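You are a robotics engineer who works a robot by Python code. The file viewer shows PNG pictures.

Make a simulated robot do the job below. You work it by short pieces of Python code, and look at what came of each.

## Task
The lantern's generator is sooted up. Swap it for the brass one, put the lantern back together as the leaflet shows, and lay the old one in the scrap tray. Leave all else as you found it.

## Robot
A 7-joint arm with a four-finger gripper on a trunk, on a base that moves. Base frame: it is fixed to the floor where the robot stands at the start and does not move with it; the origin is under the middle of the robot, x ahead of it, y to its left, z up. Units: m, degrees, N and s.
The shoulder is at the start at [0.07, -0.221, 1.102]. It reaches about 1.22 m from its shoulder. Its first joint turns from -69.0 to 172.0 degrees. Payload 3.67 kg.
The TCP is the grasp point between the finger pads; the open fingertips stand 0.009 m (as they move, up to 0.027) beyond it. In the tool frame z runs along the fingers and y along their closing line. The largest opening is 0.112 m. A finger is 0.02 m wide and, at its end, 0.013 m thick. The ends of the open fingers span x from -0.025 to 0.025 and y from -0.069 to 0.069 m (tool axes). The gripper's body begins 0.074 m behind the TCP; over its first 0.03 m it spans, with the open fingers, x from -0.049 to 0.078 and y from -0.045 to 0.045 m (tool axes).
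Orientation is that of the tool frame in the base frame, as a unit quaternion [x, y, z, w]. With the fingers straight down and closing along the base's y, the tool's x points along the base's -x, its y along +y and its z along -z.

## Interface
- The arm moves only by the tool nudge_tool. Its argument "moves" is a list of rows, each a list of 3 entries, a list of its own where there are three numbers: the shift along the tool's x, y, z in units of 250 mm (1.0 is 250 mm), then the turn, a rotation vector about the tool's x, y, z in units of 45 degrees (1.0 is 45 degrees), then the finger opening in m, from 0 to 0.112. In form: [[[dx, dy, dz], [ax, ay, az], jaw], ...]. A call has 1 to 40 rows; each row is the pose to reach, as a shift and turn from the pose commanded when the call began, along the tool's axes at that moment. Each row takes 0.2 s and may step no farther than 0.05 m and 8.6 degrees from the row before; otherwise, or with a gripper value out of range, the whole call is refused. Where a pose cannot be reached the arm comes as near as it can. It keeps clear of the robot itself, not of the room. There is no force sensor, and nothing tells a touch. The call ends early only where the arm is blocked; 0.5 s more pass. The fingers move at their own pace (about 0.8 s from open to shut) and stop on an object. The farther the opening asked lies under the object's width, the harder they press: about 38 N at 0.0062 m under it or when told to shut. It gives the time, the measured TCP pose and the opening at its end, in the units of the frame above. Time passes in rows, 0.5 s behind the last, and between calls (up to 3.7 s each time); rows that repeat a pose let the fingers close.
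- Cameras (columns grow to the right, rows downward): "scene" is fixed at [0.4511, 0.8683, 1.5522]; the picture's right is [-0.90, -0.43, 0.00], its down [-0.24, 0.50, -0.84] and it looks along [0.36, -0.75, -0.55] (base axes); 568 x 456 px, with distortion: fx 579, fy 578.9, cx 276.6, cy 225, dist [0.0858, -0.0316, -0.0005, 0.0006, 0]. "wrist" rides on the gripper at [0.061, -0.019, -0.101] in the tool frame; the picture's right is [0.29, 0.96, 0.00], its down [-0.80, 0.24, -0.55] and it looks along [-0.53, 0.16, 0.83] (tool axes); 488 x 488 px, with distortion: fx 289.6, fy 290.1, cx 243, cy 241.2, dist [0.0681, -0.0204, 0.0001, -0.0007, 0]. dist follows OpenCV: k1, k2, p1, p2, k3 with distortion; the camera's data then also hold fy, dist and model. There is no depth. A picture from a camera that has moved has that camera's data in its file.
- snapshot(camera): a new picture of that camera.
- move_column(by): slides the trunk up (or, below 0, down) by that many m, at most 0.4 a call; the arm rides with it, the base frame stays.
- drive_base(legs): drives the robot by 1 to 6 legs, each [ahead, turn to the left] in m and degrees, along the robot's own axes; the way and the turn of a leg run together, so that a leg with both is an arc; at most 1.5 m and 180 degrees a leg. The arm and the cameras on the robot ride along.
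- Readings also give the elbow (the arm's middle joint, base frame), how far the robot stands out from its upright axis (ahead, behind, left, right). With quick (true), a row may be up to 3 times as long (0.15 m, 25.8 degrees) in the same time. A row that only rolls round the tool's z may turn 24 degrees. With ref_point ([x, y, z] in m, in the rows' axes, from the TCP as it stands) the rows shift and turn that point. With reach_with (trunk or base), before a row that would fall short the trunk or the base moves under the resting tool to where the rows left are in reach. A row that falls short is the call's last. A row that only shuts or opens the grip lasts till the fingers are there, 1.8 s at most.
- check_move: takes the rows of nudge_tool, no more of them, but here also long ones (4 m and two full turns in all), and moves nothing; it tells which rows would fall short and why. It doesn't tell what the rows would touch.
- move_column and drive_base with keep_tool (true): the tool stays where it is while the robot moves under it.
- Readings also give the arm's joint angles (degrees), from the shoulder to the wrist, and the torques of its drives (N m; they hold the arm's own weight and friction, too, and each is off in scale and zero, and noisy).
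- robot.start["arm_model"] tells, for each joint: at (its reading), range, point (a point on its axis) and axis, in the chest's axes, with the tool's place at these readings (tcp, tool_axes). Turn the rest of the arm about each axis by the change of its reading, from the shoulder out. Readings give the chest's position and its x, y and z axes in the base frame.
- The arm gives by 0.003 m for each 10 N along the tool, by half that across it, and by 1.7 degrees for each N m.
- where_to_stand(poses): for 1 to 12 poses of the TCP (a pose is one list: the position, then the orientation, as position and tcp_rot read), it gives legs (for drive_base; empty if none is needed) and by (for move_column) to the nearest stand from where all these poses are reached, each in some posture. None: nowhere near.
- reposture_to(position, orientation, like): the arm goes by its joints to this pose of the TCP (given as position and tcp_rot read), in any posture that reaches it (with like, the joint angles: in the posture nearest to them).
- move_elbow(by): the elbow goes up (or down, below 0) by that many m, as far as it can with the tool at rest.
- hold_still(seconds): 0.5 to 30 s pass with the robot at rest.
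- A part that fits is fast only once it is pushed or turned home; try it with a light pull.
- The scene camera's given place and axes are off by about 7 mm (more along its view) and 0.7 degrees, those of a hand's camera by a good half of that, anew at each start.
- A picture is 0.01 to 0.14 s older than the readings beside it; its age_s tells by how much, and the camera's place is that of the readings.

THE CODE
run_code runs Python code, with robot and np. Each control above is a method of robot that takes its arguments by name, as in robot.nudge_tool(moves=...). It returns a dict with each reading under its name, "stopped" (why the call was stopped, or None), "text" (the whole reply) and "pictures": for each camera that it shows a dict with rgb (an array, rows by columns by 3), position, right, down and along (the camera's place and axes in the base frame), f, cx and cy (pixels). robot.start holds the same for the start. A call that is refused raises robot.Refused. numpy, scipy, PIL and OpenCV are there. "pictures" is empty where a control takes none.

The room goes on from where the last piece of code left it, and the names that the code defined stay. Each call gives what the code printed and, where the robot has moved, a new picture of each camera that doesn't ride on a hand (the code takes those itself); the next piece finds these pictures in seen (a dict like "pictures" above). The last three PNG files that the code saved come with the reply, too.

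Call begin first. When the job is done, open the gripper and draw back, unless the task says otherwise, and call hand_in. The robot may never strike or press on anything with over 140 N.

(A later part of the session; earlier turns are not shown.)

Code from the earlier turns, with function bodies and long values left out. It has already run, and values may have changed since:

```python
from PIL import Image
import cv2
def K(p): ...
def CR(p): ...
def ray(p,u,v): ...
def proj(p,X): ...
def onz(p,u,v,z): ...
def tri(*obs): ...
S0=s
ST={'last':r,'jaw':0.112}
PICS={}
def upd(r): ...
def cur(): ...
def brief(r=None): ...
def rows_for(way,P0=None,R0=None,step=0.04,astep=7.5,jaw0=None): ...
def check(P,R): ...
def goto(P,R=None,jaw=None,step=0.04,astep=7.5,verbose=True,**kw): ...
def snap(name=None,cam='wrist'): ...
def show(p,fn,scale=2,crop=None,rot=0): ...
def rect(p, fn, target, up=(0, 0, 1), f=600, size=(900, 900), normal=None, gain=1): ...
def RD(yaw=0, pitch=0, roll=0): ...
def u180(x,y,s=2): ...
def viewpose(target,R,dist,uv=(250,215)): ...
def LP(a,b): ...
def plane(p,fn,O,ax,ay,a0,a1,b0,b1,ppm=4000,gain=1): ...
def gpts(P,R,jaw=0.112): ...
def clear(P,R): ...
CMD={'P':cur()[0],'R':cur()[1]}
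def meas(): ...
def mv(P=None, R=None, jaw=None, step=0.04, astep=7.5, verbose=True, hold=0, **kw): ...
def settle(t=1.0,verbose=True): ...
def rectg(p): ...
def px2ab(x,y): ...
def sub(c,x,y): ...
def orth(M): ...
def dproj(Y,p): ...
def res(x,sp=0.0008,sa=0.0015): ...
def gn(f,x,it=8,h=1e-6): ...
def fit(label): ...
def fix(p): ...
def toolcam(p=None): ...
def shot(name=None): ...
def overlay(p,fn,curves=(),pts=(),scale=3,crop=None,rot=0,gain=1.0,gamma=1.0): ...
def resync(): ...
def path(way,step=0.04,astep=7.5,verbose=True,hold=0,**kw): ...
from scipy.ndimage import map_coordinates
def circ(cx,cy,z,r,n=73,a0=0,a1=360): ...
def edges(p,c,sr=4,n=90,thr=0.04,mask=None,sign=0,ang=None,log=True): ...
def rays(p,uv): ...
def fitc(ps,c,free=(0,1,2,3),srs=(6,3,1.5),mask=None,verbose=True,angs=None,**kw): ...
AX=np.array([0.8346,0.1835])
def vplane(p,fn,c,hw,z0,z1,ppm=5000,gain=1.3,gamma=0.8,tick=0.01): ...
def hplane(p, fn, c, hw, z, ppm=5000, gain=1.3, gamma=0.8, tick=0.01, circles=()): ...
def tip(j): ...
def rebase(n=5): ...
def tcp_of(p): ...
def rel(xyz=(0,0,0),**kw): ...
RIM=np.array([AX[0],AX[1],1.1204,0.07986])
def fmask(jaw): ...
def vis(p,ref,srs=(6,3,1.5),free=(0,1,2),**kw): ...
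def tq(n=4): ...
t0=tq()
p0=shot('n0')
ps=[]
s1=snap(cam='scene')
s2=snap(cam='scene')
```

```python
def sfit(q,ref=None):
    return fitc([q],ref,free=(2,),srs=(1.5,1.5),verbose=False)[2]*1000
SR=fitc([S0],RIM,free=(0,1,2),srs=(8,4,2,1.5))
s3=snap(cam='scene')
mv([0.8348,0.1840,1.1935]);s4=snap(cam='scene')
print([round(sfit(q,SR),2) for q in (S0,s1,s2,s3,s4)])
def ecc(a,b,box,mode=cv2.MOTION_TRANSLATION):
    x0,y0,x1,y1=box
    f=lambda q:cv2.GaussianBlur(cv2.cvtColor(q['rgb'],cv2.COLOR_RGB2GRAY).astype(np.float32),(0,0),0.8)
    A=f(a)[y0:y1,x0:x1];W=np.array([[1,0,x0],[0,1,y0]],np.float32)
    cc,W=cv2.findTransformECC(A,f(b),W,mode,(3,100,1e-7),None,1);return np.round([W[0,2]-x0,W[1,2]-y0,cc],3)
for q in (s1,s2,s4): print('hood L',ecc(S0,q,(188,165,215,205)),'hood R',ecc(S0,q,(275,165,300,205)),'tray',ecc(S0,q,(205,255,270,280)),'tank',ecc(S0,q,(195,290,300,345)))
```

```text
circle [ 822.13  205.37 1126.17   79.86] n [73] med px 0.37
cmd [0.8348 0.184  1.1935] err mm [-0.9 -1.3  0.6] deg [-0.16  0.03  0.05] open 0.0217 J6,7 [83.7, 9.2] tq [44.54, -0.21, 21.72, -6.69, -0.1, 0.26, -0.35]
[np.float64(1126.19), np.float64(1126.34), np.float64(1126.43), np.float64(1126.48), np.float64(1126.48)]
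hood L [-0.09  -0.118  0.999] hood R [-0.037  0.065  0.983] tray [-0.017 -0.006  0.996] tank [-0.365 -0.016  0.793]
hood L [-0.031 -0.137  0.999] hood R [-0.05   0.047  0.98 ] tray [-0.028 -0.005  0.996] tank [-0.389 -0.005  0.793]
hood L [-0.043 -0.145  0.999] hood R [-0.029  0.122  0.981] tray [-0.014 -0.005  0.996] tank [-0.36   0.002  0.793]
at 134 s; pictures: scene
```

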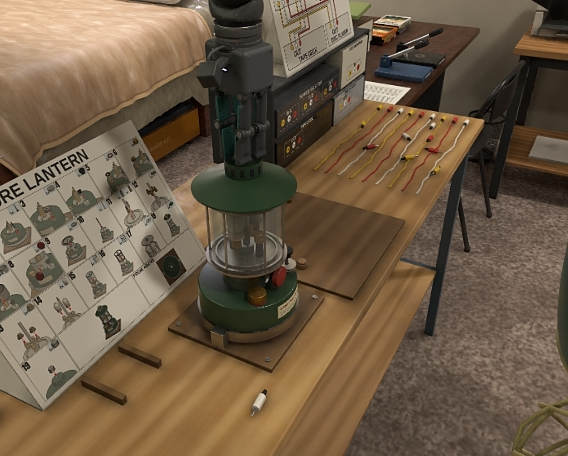

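```python
Image.fromarray(np.clip(128+3*(s4['rgb'].astype(int)-S0['rgb'].astype(int)),0,255).astype(np.uint8)).resize((1136,912)).save('d.png')
ps=[]
for yaw in (-70,-30,10,50):
    mv([0.8346,0.1840,1.1945],R=RD(yaw),astep=7.5);p=shot();vis(p,RIM);ps.append(p);s5=snap(cam='scene');print('hood z',round(sfit(s5,SR),2))
Image.fromarray(np.hstack([overlay(p,None,scale=2.5,crop=(150,100,340,290),gamma=0.7) for p in ps])).save('w.png')
```

```text
cmd [0.8346 0.184  1.1945] err mm [-0.8 -1.4 -0.3] deg [-0.07 -0.09  0.04] open 0.0217 J6,7 [86.1, -30.1] tq [42.1, 0.42, 20.0, -4.32, -0.29, 0.68, -0.1]
circle [ 834.78  183.79 1120.04   79.86] n [37] med px 0.06
  true tcp [ 834.9   183.44 1192.63] cmd [ 834.6  184.  1194.5] tilt [-0.02 -0.22 -0.03]
hood z 1126.48
cmd [0.8346 0.184  1.1945] err mm [ 0.  -0.7 -0.5] deg [-0.06 -0.22 -0.02] open 0.0217 J6,7 [88.6, -69.3] tq [43.58, -1.24, 19.31, -6.01, 0.41, 0.74, -0.26]
circle [ 834.07  183.75 1120.34   79.86] n [40] med px 0.08
  true tcp [ 834.77  183.82 1192.62] cmd [ 834.6  184.  1194.5] tilt [ 0.03 -0.24 -0.03]
hood z 1126.73
cmd [0.8346 0.184  1.1945] err mm [ 0.1 -0.6 -0.3] deg [ 0.11  0.01 -0.13] open 0.0217 J6,7 [90.4, -108.8] tq [44.1, 1.25, 21.38, -2.87, -0.06, 0.04, -0.27]
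circle [ 834.77  183.57 1121.13   79.86] n [39] med px 0.07
  true tcp [ 834.55  183.9  1192.62] cmd [ 834.6  184.  1194.5] tilt [ 0.18 -0.15 -0.15]
hood z 1126.64
cmd [0.8346 0.184  1.1945] err mm [ 0.1 -0.7 -0.2] deg [ 0.1   0.05 -0.1 ] open 0.0217 J6,7 [92.6, -148.5] tq [44.43, 0.74, 21.24, -3.5, 0.12, 0.99, -0.28]
circle [ 834.09  182.68 1120.53   79.86] n [38] med px 0.09
  true tcp [ 834.35  183.93 1192.61] cmd [ 834.6  184.  1194.5] tilt [ 0.02 -0.03  0.05]
hood z 1126.84
at 140 s; pictures: scene, d.png, w.png
```

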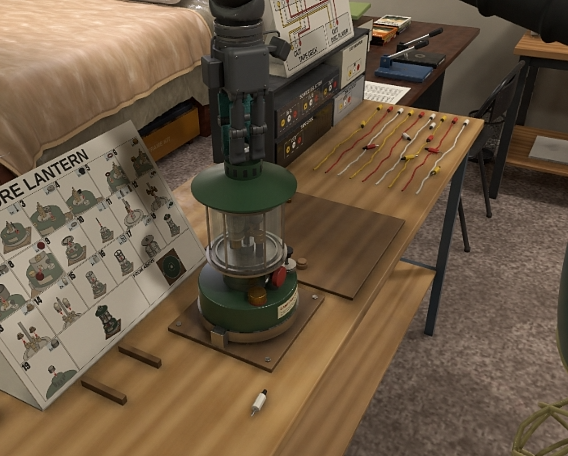

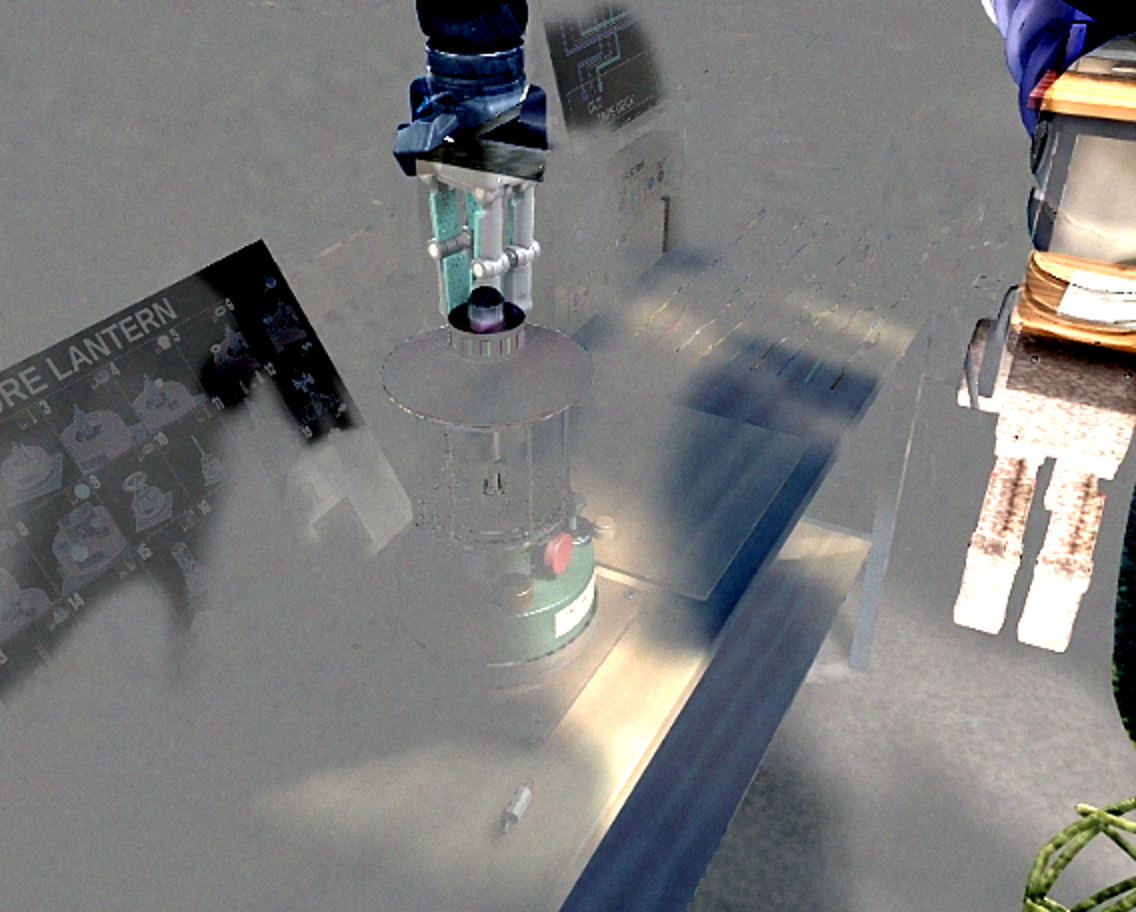

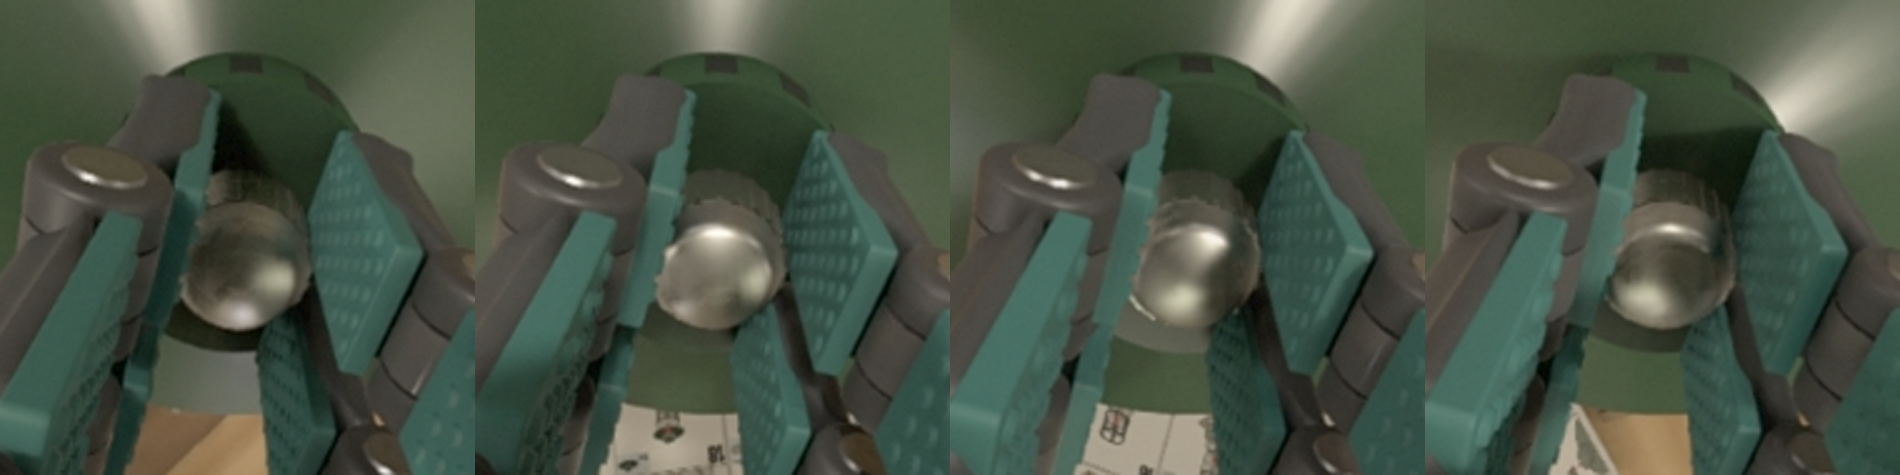

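```python
def savg(n=6):
    qs=[snap(cam='scene') for i in range(n)];q=dict(qs[0]);q['rgb']=np.mean([a['rgb'] for a in qs],0).round().astype(np.uint8);return q
s5=savg()
Image.fromarray(np.hstack([overlay(q,None,scale=9,crop=(220,205,275,270),gamma=0.8,gain=1.3) for q in (S0,s4,s5)])).save('s.png')
```

```text
at 140 s; pictures: s.png
```

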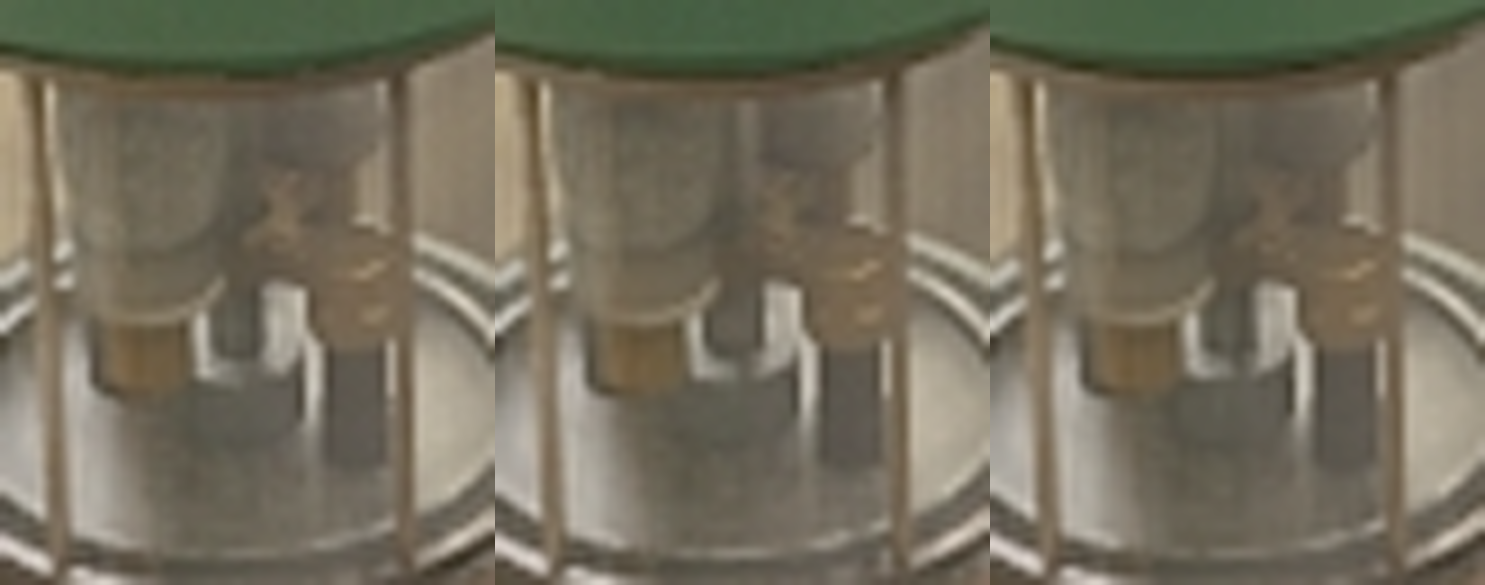

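```python
def yaw_of(R):
    x=R.apply([-1,0,0]);return np.degrees(np.arctan2(x[1],x[0]))
def twist(yaw,z=None,n=6,astep=5,pic=True):
    P=CMD['P'].copy()
    if z is not None: P[2]=z
    mv(P,RD(yaw),astep=astep,verbose=False);t=tq(n);p=shot();R=tcp_of(p)[1]
    lag=(yaw_of(R)-yaw+180)%360-180
    print('yaw',yaw,'lag %.2f'%lag,'tq7 %.2f'%t[6],'dtq1 %.1f'%(t[0]-t0[0]),'open',ST['last']['opening'],'hood z %.2f'%sfit(savg(3),SR),'slot %.1f'%slot(p));return p
def slot(p,z=None):
    # phase (deg, mod 30) of the hood's slots in the base frame
    c=fitc([p],RIM,free=(0,1,2),srs=(4,2),mask=fmask(p['jaw']),verbose=False)
    d=p['position'][:2]-c[:2];a0=np.degrees(np.arctan2(d[1],d[0]))
    a=a0+np.arange(-12,18,0.25);v=[]
    for dz in (0.029,0.031,0.033,0.035):
        u=proj(p,np.c_[c[0]+0.028*np.cos(np.radians(a)),c[1]+0.028*np.sin(np.radians(a)),np.full(len(a),c[2]+dz)])
        g=[map_coordinates(p['rgb'][...,k].astype(float),[u[:,1],u[:,0]],order=1) for k in(0,1)];v.append(g[0]/(g[1]+1))
    v=np.mean(v,0);v-=v.mean();return (np.degrees(np.angle(np.sum(v*np.exp(1j*np.radians(a)*12))))/12)%30
print('start slot',slot(p0),slot(PICS['t0']),slot(PICS['t1']))
CMDXY=CMD['P'][:2].copy()
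for yaw,z in ((30,1.1932),(-50,1.193),(-130,1.1928),(-170,1.1926),(-185,1.1926),(-195,1.1925),(-200,1.1925)):
    twist(yaw,z)
```

```text
start slot 24.997148747959184 26.20196876147892 26.354760113374773
yaw 30 lag 0.19 tq7 -0.30 dtq1 0.9 open 0.0217 hood z 1126.65 slot 13.0
yaw -50 lag 0.00 tq7 -0.38 dtq1 -0.2 open 0.0217 hood z 1126.48 slot 22.6
yaw -130 lag -0.02 tq7 -0.28 dtq1 -1.3 open 0.0217 hood z 1126.24 slot 2.0
yaw -170 lag 0.01 tq7 -0.34 dtq1 -1.5 open 0.0216 hood z 1126.15 slot 22.4
yaw -185 lag 0.19 tq7 -0.30 dtq1 -0.8 open 0.0216 hood z 1126.18 slot 7.6
yaw -195 lag -0.01 tq7 -0.24 dtq1 -3.6 open 0.0216 hood z 1126.07 slot 26.9
yaw -200 lag 0.13 tq7 -0.32 dtq1 -1.3 open 0.0216 hood z 1126.07 slot 22.4
at 174 s; pictures: scene
```

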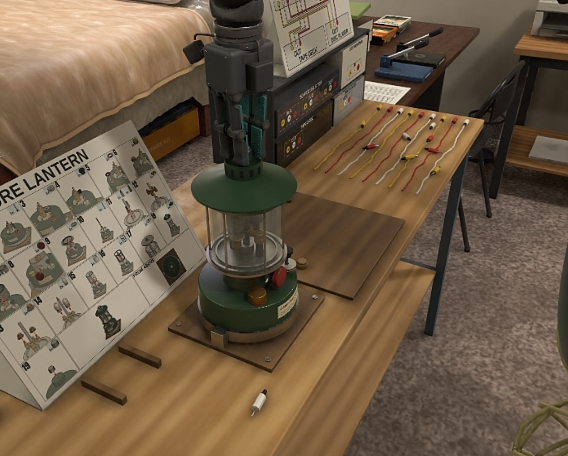

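```python
for yaw in (-204,-208,-213,-220):
    p=twist(yaw,1.1925,n=8)
    if abs((yaw_of(tcp_of(p)[1])-yaw+180)%360-180)>0.6: break
```

```text
yaw -204 lag -0.10 tq7 -0.23 dtq1 -0.7 open 0.0216 hood z 1126.18 slot 18.2
yaw -208 lag 0.01 tq7 -0.23 dtq1 -1.7 open 0.0216 hood z 1126.18 slot 14.4
yaw -213 lag 0.22 tq7 -0.23 dtq1 -1.7 open 0.0216 hood z 1126.10 slot 9.9
yaw -220 lag 0.15 tq7 -0.30 dtq1 -1.6 open 0.0216 hood z 1126.10 slot 3.4
at 193 s; pictures: scene
```

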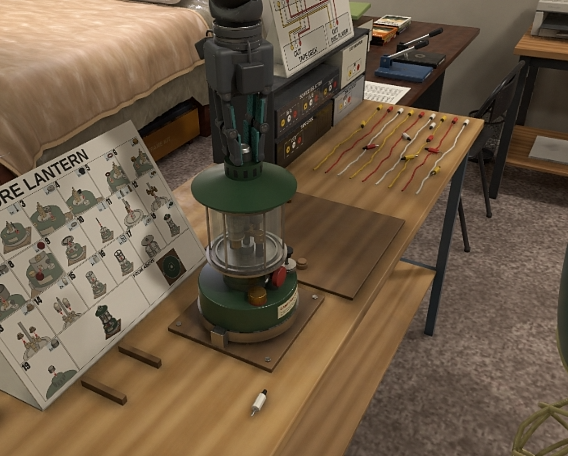

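```python
for yaw in (-228,-236,-245,-255,-265):
    p=twist(yaw,1.1924,n=8)
    if abs((yaw_of(tcp_of(p)[1])-yaw+180)%360-180)>0.6: break
print(ST['last']['joint angles'])
```

```text
yaw -228 lag 0.24 tq7 -0.29 dtq1 -1.8 open 0.0216 hood z 1126.08 slot 29.6
yaw -236 lag 0.23 tq7 -0.19 dtq1 -1.8 open 0.0216 hood z 1126.12 slot 25.6
yaw -245 lag 0.02 tq7 -0.24 dtq1 -1.9 open 0.0216 hood z 1125.93 slot 21.4
yaw -255 lag -0.00 tq7 -0.27 dtq1 -2.1 open 0.0216 hood z 1125.98 slot 16.3
yaw -265 lag 0.06 tq7 -0.24 dtq1 -1.7 open 0.0216 hood z 1126.08 slot 11.3
[125.2, 27.5, 62.3, 112.3, 116.1, 70.7, 159.1]
at 217 s; pictures: scene
```

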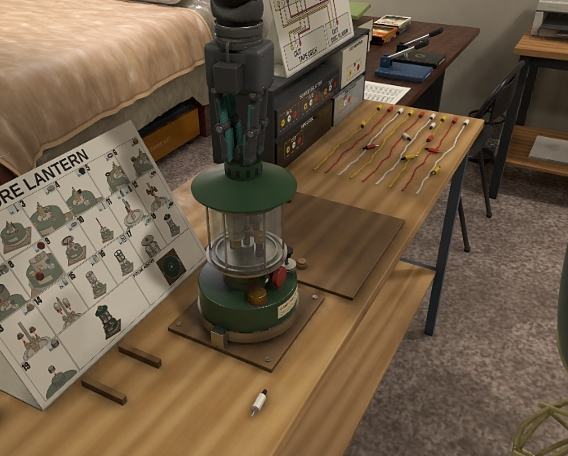

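```python
p=twist(-219,None,n=2,astep=23.5)
```

```text
yaw -219 lag -0.19 tq7 -0.35 dtq1 -1.4 open 0.0216 hood z 1126.04 slot 12.2
at 219 s; pictures: scene
```

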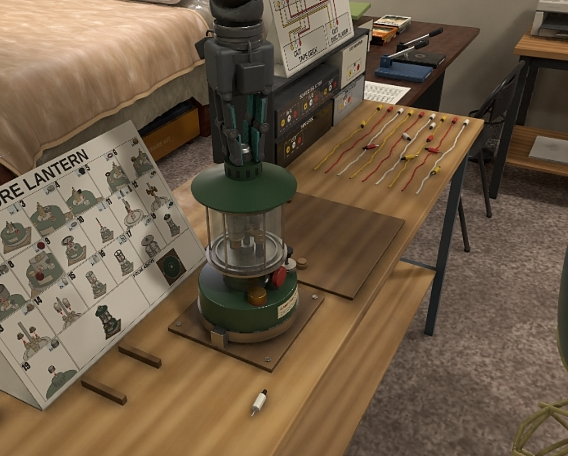

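```python
p=twist(-200,None,n=2,astep=20);vis(p,RIM)
p=twist(-120,1.1929,n=2,astep=20);vis(p,RIM)
p=twist(-35,1.1932,n=2,astep=20);vis(p,RIM)
p=twist(55,1.1935,n=2,astep=20);vis(p,RIM)
```

```text
yaw -200 lag 0.16 tq7 -0.26 dtq1 -3.9 open 0.0216 hood z 1126.11 slot 12.2
circle [ 836.06  182.96 1120.31   79.86] n [34] med px 0.08
  true tcp [ 834.46  183.25 1192.72] cmd [ 834.6  184.  1192.4] tilt [-0.07  0.03  0.16]
yaw -120 lag -0.03 tq7 -0.24 dtq1 -0.2 open 0.0216 hood z 1126.07 slot 11.5
circle [ 835.18  183.98 1120.46   79.86] n [35] med px 0.15
  true tcp [ 834.82  183.13 1192.95] cmd [ 834.6  184.  1192.9] tilt [ 0.07 -0.04 -0.03]
yaw -35 lag 0.08 tq7 -0.29 dtq1 -0.1 open 0.0216 hood z 1126.15 slot 11.7
circle [ 834.35  183.63 1121.16   79.86] n [40] med px 0.11
  true tcp [ 834.81  183.79 1193.1 ] cmd [ 834.6  184.  1193.2] tilt [0.04 0.02 0.08]
yaw 55 lag 0.02 tq7 -0.30 dtq1 0.7 open 0.0216 hood z 1126.04 slot 11.7
circle [ 832.55  183.65 1120.38   79.86] n [37] med px 0.11
  true tcp [ 834.42  183.66 1193.38] cmd [ 834.6  184.  1193.5] tilt [0.02 0.19 0.02]
at 227 s; pictures: scene
```

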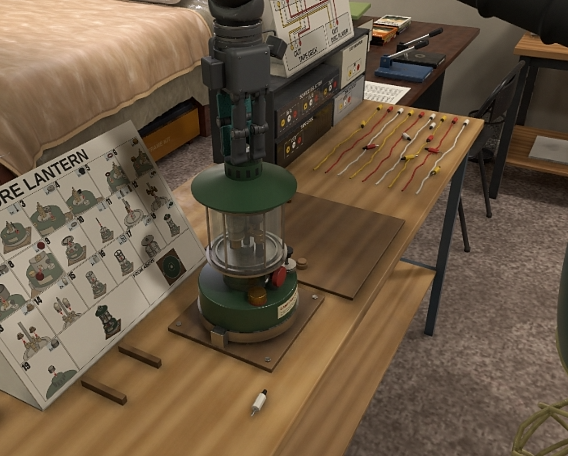

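```python
NUT={'ang':-300.0}
def roll_to(yaw,jaw=None,z=None,verbose=False,astep=23):
    # pure roll about the vertical, through the short steps needed
    y0=NUT['yaw'];n=int(np.ceil(abs(yaw-y0)/astep));P0=CMD['P'].copy();P1=P0.copy()
    if z is not None: P1[2]=z
    if jaw is not None: ST['jaw']=jaw
    r=path([(P0+(P1-P0)*i/n,RD(y0+(yaw-y0)*i/n),ST['jaw']) for i in range(1,n+1)],astep=24,verbose=verbose);NUT['yaw']=yaw;return r
NUT['yaw']=55
def unscrew_cycle():
    z=1.1925-NUT['ang']/360*0.001
    mv([0.8346,0.1840,z],jaw=0.034,hold=2,verbose=False);roll_to(-255)
    settle(0.5,False);p=shot();Pt=vis(p,RIM,verbose=False)
    mv(jaw=0.016,hold=3,verbose=False);rel((0,0,1.5),verbose=False);p=shot();z0=vis(p,RIM,verbose=False)[2]
    for yaw in (-180,-100,-20,55):
        NUT['ang']-=yaw-NUT['yaw'];roll_to(yaw);rel((0,0,0.22),verbose=False);p=shot();z1=vis(p,RIM,verbose=False)[2]
        print('ang',NUT['ang'],'rise %.2f'%((z1-z0)*1000),'gap to cmd %.2f'%((CMD['P'][2]-z1)*1000),'slot %.1f'%slot(p),'open',p['jaw'])
        if CMD['P'][2]-z1<0.0005: return True
    return False
for k in range(2):
    if unscrew_cycle(): print('free?');break
```

```text
true tcp [ 835.3   183.77 1192.81] cmd [ 834.6   184.   1193.33] tilt [-0.11  0.12  0.09]
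  true tcp [ 834.37  183.85 1192.56] cmd [ 834.6   184.   1194.83] tilt [-0.15  0.23  0.14]
  true tcp [ 834.5   183.28 1192.9 ] cmd [ 834.6   184.   1195.05] tilt [-0.29  0.05 -0.07]
ang -375.0 rise 0.34 gap to cmd 2.15 slot 11.7 open 0.0218
  true tcp [ 835.03  182.99 1193.18] cmd [ 834.6   184.   1195.27] tilt [-0.02 -0.16 -0.07]
ang -455.0 rise 0.62 gap to cmd 2.09 slot 12.4 open 0.0218
  true tcp [ 835.11  183.79 1193.53] cmd [ 834.6   184.   1195.49] tilt [ 0.16 -0.02  0.37]
ang -535.0 rise 0.97 gap to cmd 1.96 slot 11.9 open 0.0218
  true tcp [ 834.68  183.99 1193.69] cmd [ 834.6   184.   1195.71] tilt [ 0.06  0.17 -0.15]
ang -610.0 rise 1.13 gap to cmd 2.02 slot 12.0 open 0.0218
  true tcp [ 834.7   184.2  1194.13] cmd [ 834.6   184.   1194.19] tilt [-0.28  0.    0.1 ]
  true tcp [ 834.29  183.71 1193.77] cmd [ 834.6   184.   1195.69] tilt [-0.32  0.08  0.02]
  true tcp [ 834.48  183.23 1194.15] cmd [ 834.6   184.   1195.91] tilt [-0.21 -0.33 -0.02]
ang -685.0 rise 0.38 gap to cmd 1.76 slot 12.0 open 0.0213
  true tcp [ 834.99  183.49 1194.32] cmd [ 834.6   184.   1196.13] tilt [-0.04 -0.12 -0.01]
ang -765.0 rise 0.55 gap to cmd 1.81 slot 12.1 open 0.0213
  true tcp [ 834.85  183.88 1194.72] cmd [ 834.6   184.   1196.35] tilt [ 0.09  0.08 -0.  ]
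ang -845.0 rise 0.95 gap to cmd 1.64 slot 11.9 open 0.0213
  true tcp [ 834.36  183.57 1194.79] cmd [ 834.6   184.   1196.57] tilt [0.07 0.22 0.33]
ang -920.0 rise 1.02 gap to cmd 1.78 slot 11.8 open 0.0213
at 252 s; pictures: scene
```

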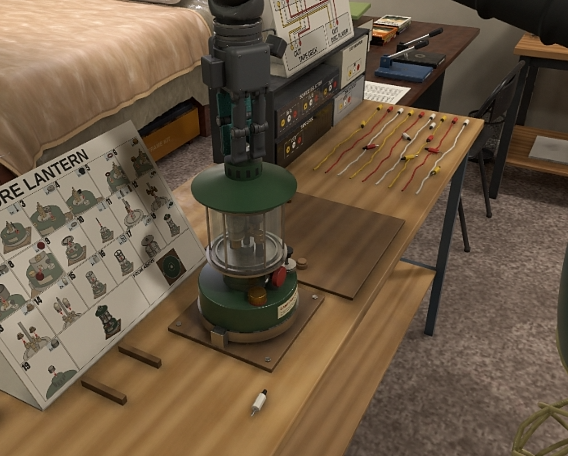

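```python
for k in range(3):
    if unscrew_cycle(): print('free?');break
p=shot();overlay(p,'w.png',scale=4,crop=(150,100,340,290),gamma=0.7);
```

```text
true tcp [ 834.82  183.63 1195.52] cmd [ 834.6   184.   1195.06] tilt [-0.17  0.   -0.08]
  true tcp [ 834.31  183.91 1195.2 ] cmd [ 834.6   184.   1196.56] tilt [-0.09  0.11 -0.22]
  true tcp [ 834.3   183.34 1195.59] cmd [ 834.6   184.   1196.78] tilt [-0.27 -0.03 -0.  ]
ang -995.0 rise 0.39 gap to cmd 1.19 slot 12.2 open 0.0217
  true tcp [ 834.85  183.06 1195.72] cmd [ 834.6  184.  1197. ] tilt [-0.03 -0.21  0.18]
ang -1075.0 rise 0.51 gap to cmd 1.28 slot 12.1 open 0.0217
  true tcp [ 835.12  183.49 1196.09] cmd [ 834.6   184.   1197.22] tilt [ 0.27 -0.05 -0.19]
ang -1155.0 rise 0.89 gap to cmd 1.12 slot 12.5 open 0.0217
  true tcp [ 834.41  183.86 1196.18] cmd [ 834.6   184.   1197.44] tilt [0.08 0.08 0.15]
ang -1230.0 rise 0.98 gap to cmd 1.25 slot 11.9 open 0.0217
  true tcp [ 834.86  184.42 1195.06] cmd [ 834.6   184.   1195.92] tilt [-0.05 -0.02 -0.01]
  true tcp [ 834.34  183.94 1195.68] cmd [ 834.6   184.   1197.42] tilt [ 0.05  0.16 -0.01]
  true tcp [ 834.24  183.43 1196.04] cmd [ 834.6   184.   1197.64] tilt [-0.21  0.16 -0.13]
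ang -1305.0 rise 0.36 gap to cmd 1.59 slot 12.6 open 0.0215
  true tcp [ 835.19  183.05 1196.09] cmd [ 834.6   184.   1197.86] tilt [-0.18  0.1   0.25]
ang -1385.0 rise 0.41 gap to cmd 1.77 slot 12.2 open 0.0215
  true tcp [ 835.41  183.51 1197.58] cmd [ 834.6   184.   1198.08] tilt [ 0.06 -0.2  -0.3 ]
ang -1465.0 rise 1.90 gap to cmd 0.49 slot 12.0 open 0.0215
free?
at 276 s; pictures: scene, w.png
```

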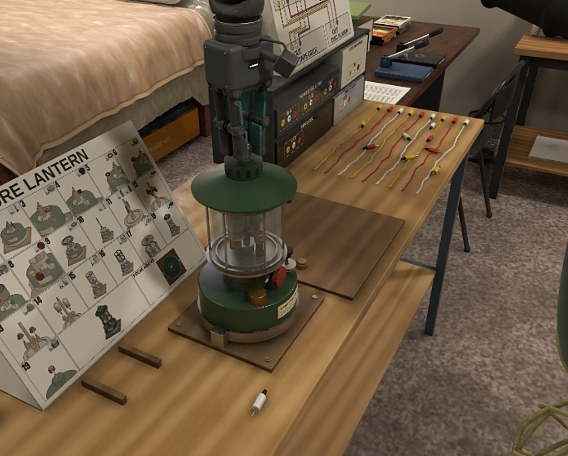

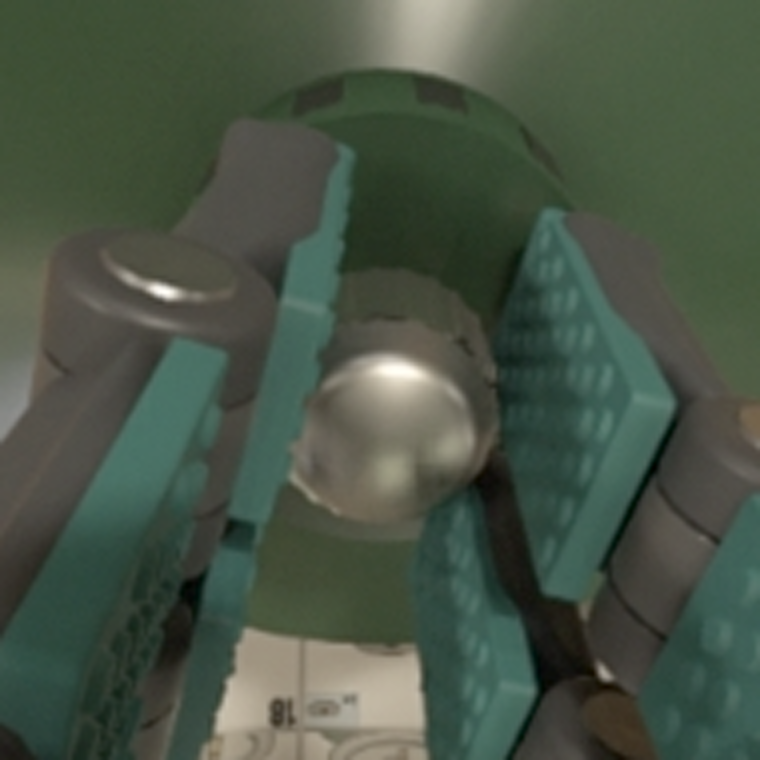

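```python
rel((0,0,4));p=shot();z=vis(p,RIM)[2]
assert CMD['P'][2]-z<0.0015
rel((0,0,12),step=0.006);rel((0,0,40),step=0.02);p=shot('stud1');s=snap(cam='scene')
overlay(s,'s.png',scale=6,crop=(190,80,300,220),gamma=0.7)
mv([0.80,0.0,1.27],RD(-20));mv([0.76,-0.10,1.02],RD(-20));settle(0.5);shot('b2')
mv([0.80,-0.10,1.0],RD(-90));settle(0.5);shot('b3')
mv([0.84,-0.13,1.0],RD(0));settle(0.5);shot('b4')
Image.fromarray(np.hstack([overlay(PICS[k],None,scale=2,gamma=0.7) for k in('b2','b3')])).save('w.png')
```

```text
cmd [0.8346 0.184  1.2021] err mm [ 1.3  0.7 -0.8] deg [ 0.09 -0.13 -0.28] open 0.0215 J6,7 [90.8, -78.8] tq [42.33, -0.89, 18.48, -3.15, 0.29, -0.03, -0.36]
circle [ 832.69  183.1  1119.76   79.86] n [39] med px 0.09
  true tcp [ 835.55  184.29 1201.39] cmd [ 834.6   184.   1202.08] tilt [-0.   -0.14 -0.35]
cmd [0.8346 0.184  1.2141] err mm [ 0.4  0.1 -0.4] deg [ 0.09 -0.13 -0.28] open 0.0215 J6,7 [91.3, -79.0] tq [42.95, -1.09, 19.97, -3.92, 0.3, 0.19, -0.19]
cmd [0.8346 0.184  1.2541] err mm [ 1.4 -0.2 -1. ] deg [ 0.11 -0.02 -0.28] open 0.0215 J6,7 [93.9, -79.4] tq [43.09, -1.53, 19.68, -5.47, 0.6, 0.42, -0.13]
cmd [ 0.8  -0.    1.27] err mm [ 0.7 -3.3  0.9] deg [ 0.11 -0.02  0.3 ] open 0.0215 J6,7 [98.8, -90.4] tq [34.33, -4.76, 18.29, -2.93, 0.18, 0.37, -0.21]
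cmd [ 0.76 -0.1   1.02] err mm [ 0.5 -5.7  1.7] deg [ 0.09 -0.13  0.3 ] open 0.0215 J6,7 [83.5, -97.3] tq [27.1, -1.54, 17.91, 1.18, 0.25, 0.14, -0.32]
   settled err [ 0.5 -5.9  2. ] [ 0.11 -0.02  0.3 ] open 0.0215
cmd [ 0.8 -0.1  1. ] err mm [ 0.4 -1.4  0.6] deg [ 0.08  0.08 -0.08] open 0.0215 J6,7 [82.0, -29.0] tq [30.38, -0.49, 19.47, 1.38, 0.35, 0.22, -0.47]
   settled err [ 0.4 -1.5  0.6] [ 0.08  0.08 -0.08] open 0.0215
cmd [ 0.84 -0.13  1.  ] err mm [ 1.8 -1.3  0.3] deg [-0.34 -0.23  0.11] open 0.0215 J6,7 [81.1, -125.1] tq [32.86, -0.02, 19.13, -1.54, 0.28, 0.36, -0.35]
   settled err [ 1.8 -0.9  0. ] [-0.11 -0.11  0.11] open 0.0215
at 290 s; pictures: scene, s.png, w.png
```

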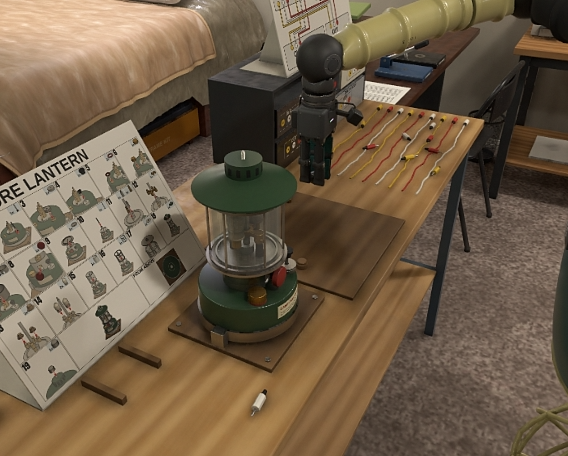

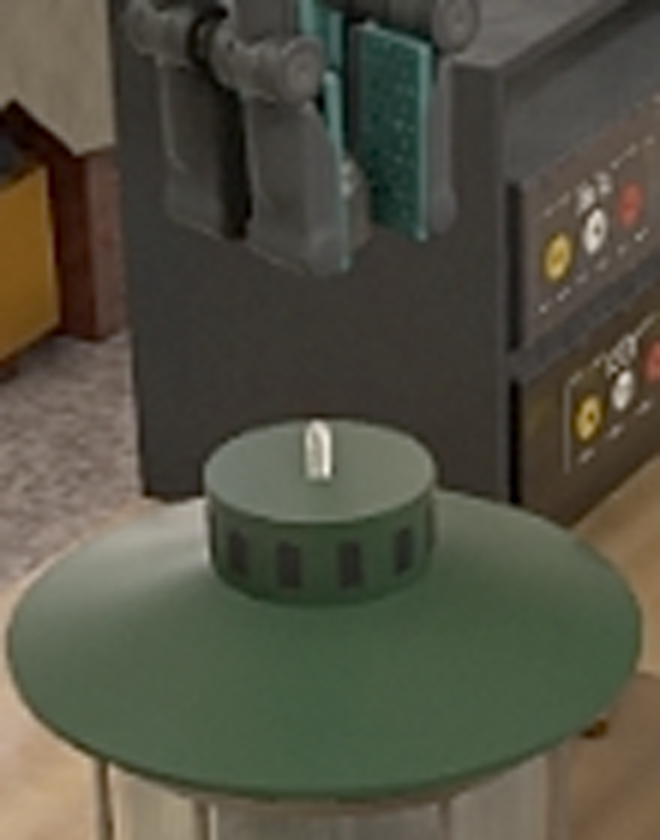

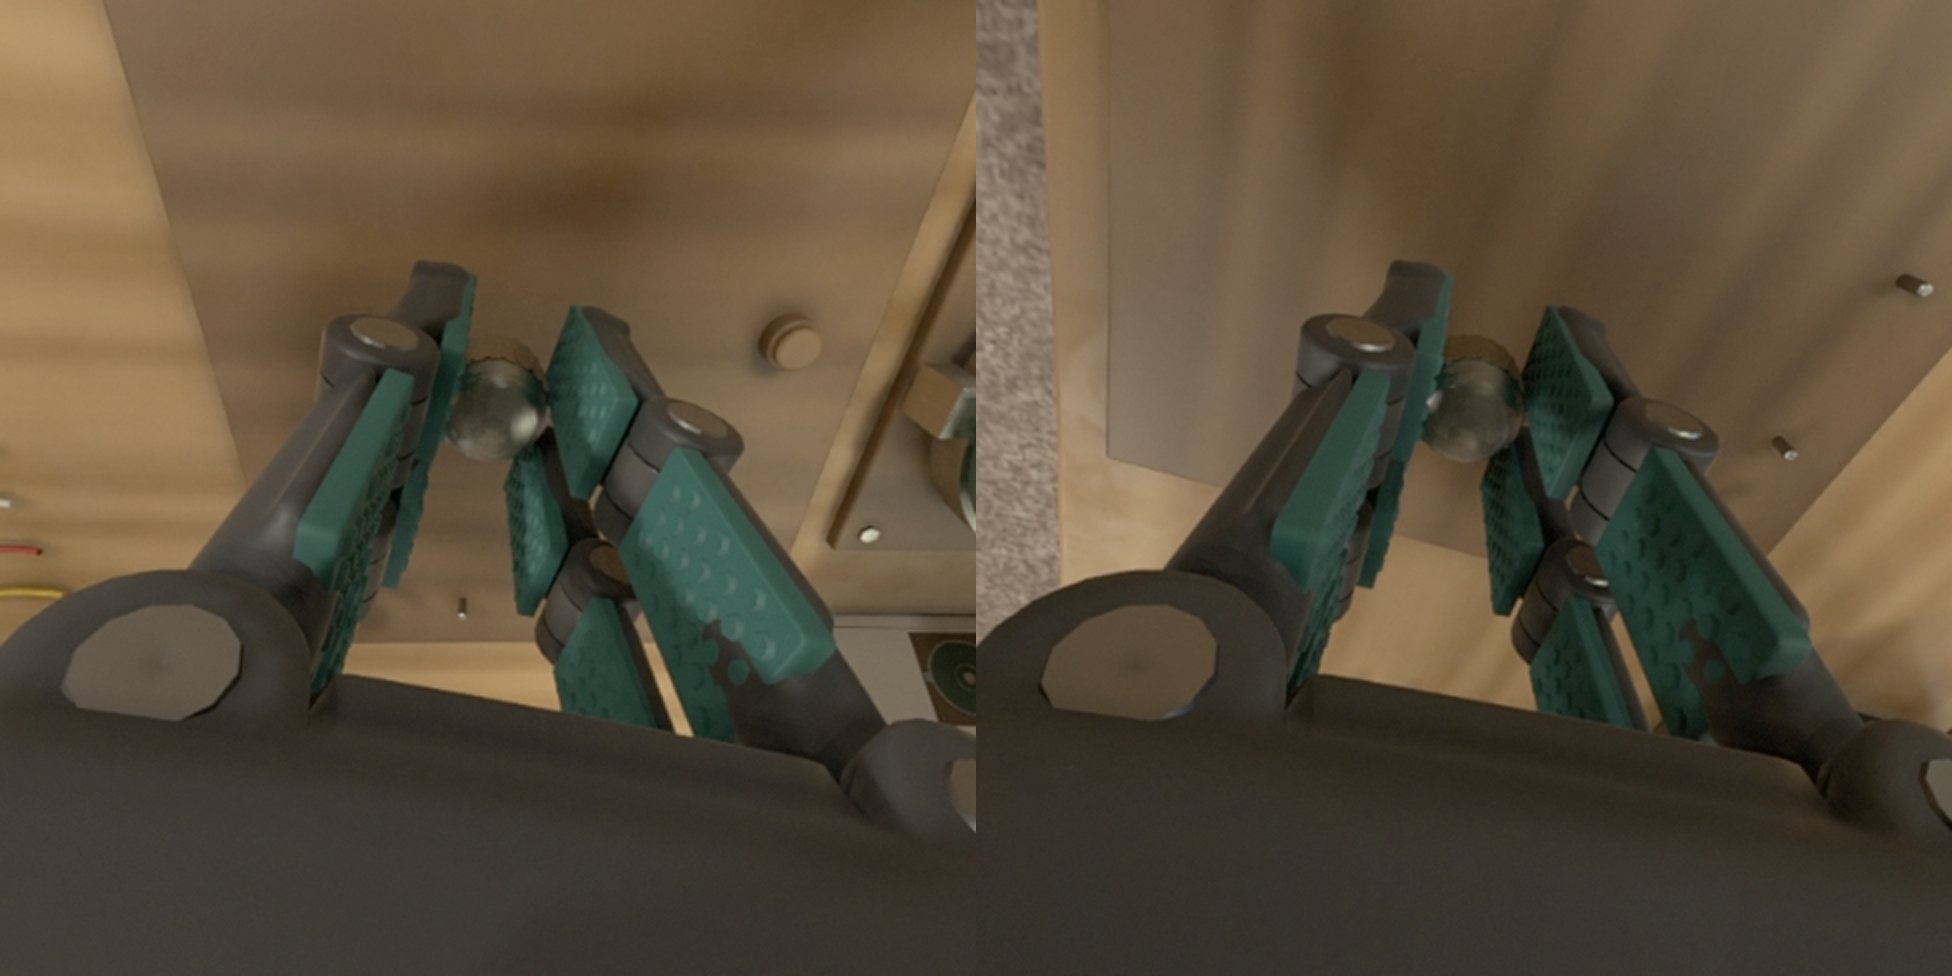

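```python
b1=fix(PICS['b1']);b2,b3,b4=PICS['b2'],PICS['b3'],PICS['b4']
h=lambda x,y,s=2:((x+0.5)/s-0.5,(y+0.5)/s-0.5)
print('pin2 top',tri((b1,*u180(413,511)),(b3,*h(948,290))))
print('pin3 top',tri((b1,*u180(535,548)),(b3,*h(815,455))))
print('pin2 base',tri((b1,*u180(413,526)),(b3,*h(928,280))))
print('pin3 base',tri((b1,*u180(533,563)),(b3,*h(802,443))))
print('pin top b2',onz(b2,*h(462,615),0.87))
boss=fitc([b1,b2],[0.797,0.022,0.872,0.011],srs=(6,3,1.5),thr=0.02)
Image.fromarray(np.hstack([overlay(b2,None,curves=[circ(*boss)],scale=6,crop=(350,130,440,220),gamma=0.7),overlay(b1,None,curves=[circ(*boss)],scale=6,crop=(398,70,488,160),gamma=0.7)])).save('w.png')
```

```text
pin2 top (array([ 0.9635, -0.0592,  0.8799]), array([0.0002, 0.0002]))
pin3 top (array([ 0.9585, -0.1333,  0.8806]), array([0.0004, 0.0004]))
pin2 base (array([ 0.9639, -0.0588,  0.8673]), array([0.0003, 0.0003]))
pin3 base (array([ 0.958 , -0.1337,  0.8693]), array([0.0007, 0.0007]))
pin top b2 [ 0.9676 -0.1336  0.87  ]
circle [802.23  24.76 868.13  11.01] n [52, 55] med px 0.2
at 290 s; pictures: w.png
```

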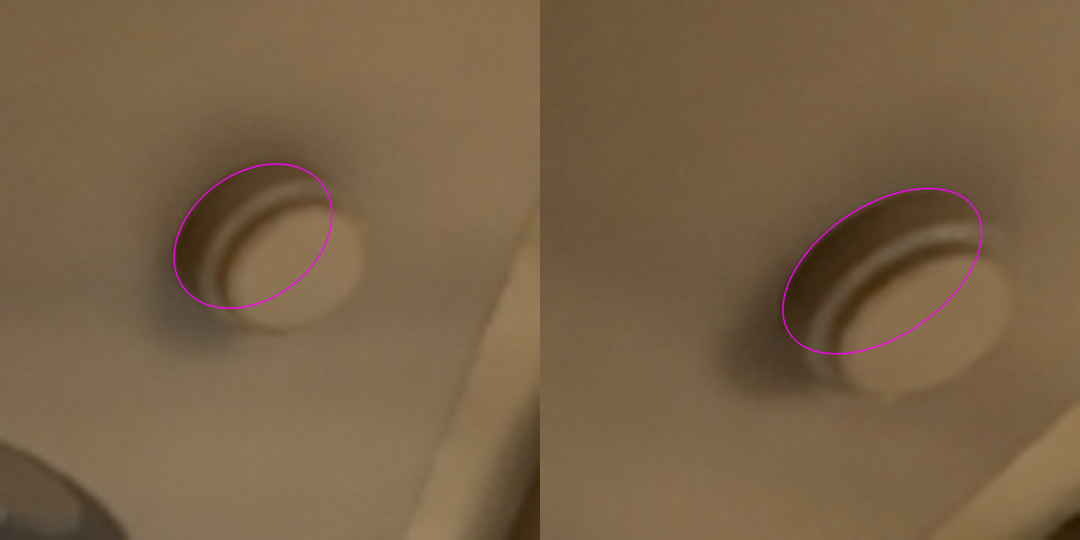

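```python
def goxy(P,R=None,n=2,tol=0.0012,**kw):
    # move, then trim the commanded pose until the reading agrees
    P=np.array(P,float);mv(P,R,verbose=False,**kw)
    for i in range(n):
        settle(0.5,False);e=cur()[0]-P
        if np.abs(e).max()<tol: break
        mv(CMD['P']-0.8*e,verbose=False)
    print('at',cur()[0],'cmd',CMD['P'],'J',ST['last']['joint angles'])
def touch(zmin,step=1.0,give=1.6,verbose=True):
    e0=cur()[0][2]-CMD['P'][2];log=[]
    while CMD['P'][2]>zmin:
        zp=cur()[0][2];rel((0,0,-step),verbose=False);z=cur()[0][2];e=z-CMD['P'][2]
        log.append((round(CMD['P'][2]*1000,1),round(z*1000,1),ST['last']['joint torques'][0]))
        if (e-e0)*1000>give and abs(z-zp)<0.0004*step+0.0001: print('contact',log);return True
    print('no contact',log);return False
goxy([0.705,-0.195,0.905],RD(-90));touch(0.892)
```

```text
at [ 0.705  -0.1951  0.9047] cmd [ 0.7046 -0.1941  0.9062] J [93.6, 79.7, 65.9, 131.6, 76.4, 74.3, -34.7]
contact [(np.float64(905.2), np.float64(904.6), 19.81), (np.float64(904.2), np.float64(904.0), 22.2), (np.float64(903.2), np.float64(904.1), 20.55)]
at 296 s; pictures: scene
```

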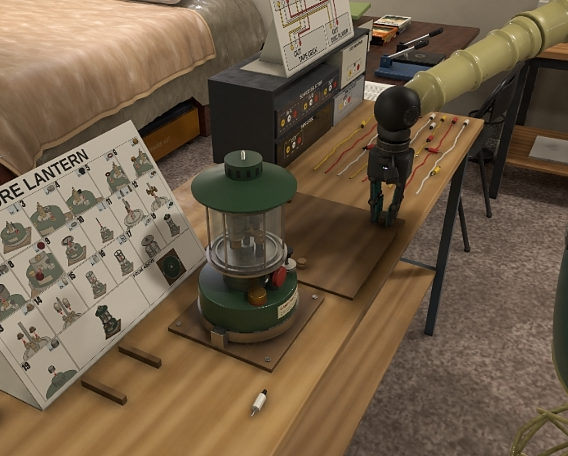

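```python
touch(0.891,step=1.0,give=2.5)
```

```text
contact [(np.float64(902.2), np.float64(900.3), 20.11), (np.float64(901.2), np.float64(900.4), 21.04), (np.float64(900.2), np.float64(901.6), 20.86), (np.float64(899.2), np.float64(899.1), 21.22), (np.float64(898.2), np.float64(896.8), 21.57), (np.float64(897.2), np.float64(896.8), 19.26), (np.float64(896.2), np.float64(896.8), 19.98), (np.float64(895.2), np.float64(896.8), 18.13), (np.float64(894.2), np.float64(896.7), 17.9), (np.float64(893.2), np.float64(896.7), 15.17)]
at 300 s; pictures: scene
```

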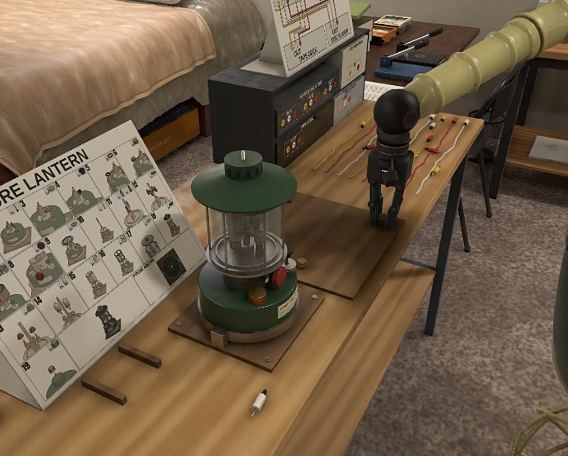

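```python
def touch(zmin,step=1.0,nsame=2):
    log=[];same=0
    while CMD['P'][2]>zmin:
        Pp=cur()[0];rel((0,0,-step),verbose=False);P=cur()[0]
        log.append((round(float(CMD['P'][2])*1000,1),round(float(P[2])*1000,1),ST['last']['joint torques'][0]))
        same=same+1 if (abs(P[2]-Pp[2])<0.00025 and np.abs(P-Pp).max()<0.0006) else 0
        if same>=nsame: print('contact',log);return True
    print('no contact',log);return False
rel((0,0,3.5),verbose=False);NUTPLACE=(cur()[0].copy(),CMD['P'].copy())
mv(jaw=0.045,hold=3);rel((0,0,30),step=0.015);p=shot('nutdown');overlay(p,'w.png',scale=2,gamma=0.7)
mv([0.72,-0.15,1.26],RD(-90),jaw=0.112)
mv([AX[0],AX[1],1.24],RD(-90));settle(0.5);p=shot('h1');vis(p,RIM)
mv([AX[0],AX[1],1.22],RD(0));settle(0.5);p=shot('h2');vis(p,RIM)
Image.fromarray(np.hstack([overlay(PICS[k],None,scale=6,crop=(185,110,305,230),gamma=0.7) for k in('h1','h2')])).save('l.png')
```

```text
cmd [ 0.7046 -0.1941  0.8967] err mm [ 1.8 -1.6 -0.5] deg [-0.08 -0.08 -0.16] open 0.0446 J6,7 [73.4, -34.5] tq [20.9, -0.51, 18.01, 4.45, 0.52, 0.25, -0.32]
cmd [ 0.7046 -0.1941  0.9267] err mm [ 0.  -0.4  1.3] deg [ 0.   -0.16 -0.  ] open 0.0446 J6,7 [76.3, -35.0] tq [20.27, -2.73, 17.16, 3.92, 0.34, 0.24, -0.25]
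cmd [ 0.72 -0.15  1.26] err mm [2.8 0.  1.9] deg [-0.08 -0.08 -0.16] open 0.1119 J6,7 [103.7, -30.6] tq [23.68, -13.82, 15.62, -5.27, 0.34, 0.28, -0.39]
cmd [0.8346 0.1835 1.24  ] err mm [-3.4 -1.4 -1.7] deg [-0.32 -0.    0.16] open 0.1119 J6,7 [91.6, -10.8] tq [42.8, -0.81, 20.07, -5.77, 0.22, 0.34, -0.2]
   settled err [-2.2 -0.8 -1.4] [-0.16 -0.16  0.16] open 0.1119
circle [ 834.91  182.24 1120.28   79.86] n [78] med px 0.08
  true tcp [ 832.53  182.92 1237.71] cmd [ 834.6  183.5 1240. ] tilt [-0.14 -0.13  0.3 ]
cmd [0.8346 0.1835 1.22  ] err mm [ 0.3 -0.3 -0.5] deg [ 0.11 -0.23  0.23] open 0.1119 J6,7 [96.1, -99.0] tq [42.41, -0.23, 20.99, -4.68, 0.49, 0.62, -0.41]
   settled err [ 0.3 -0.1 -0.4] [ 0.11 -0.23  0.11] open 0.1119
circle [ 832.58  183.32 1121.11   79.86] n [72] med px 0.12
  true tcp [ 834.87  184.7  1219.19] cmd [ 834.6  183.5 1220. ] tilt [ 0.05 -0.17  0.12]
at 311 s; pictures: scene, w.png, l.png
```

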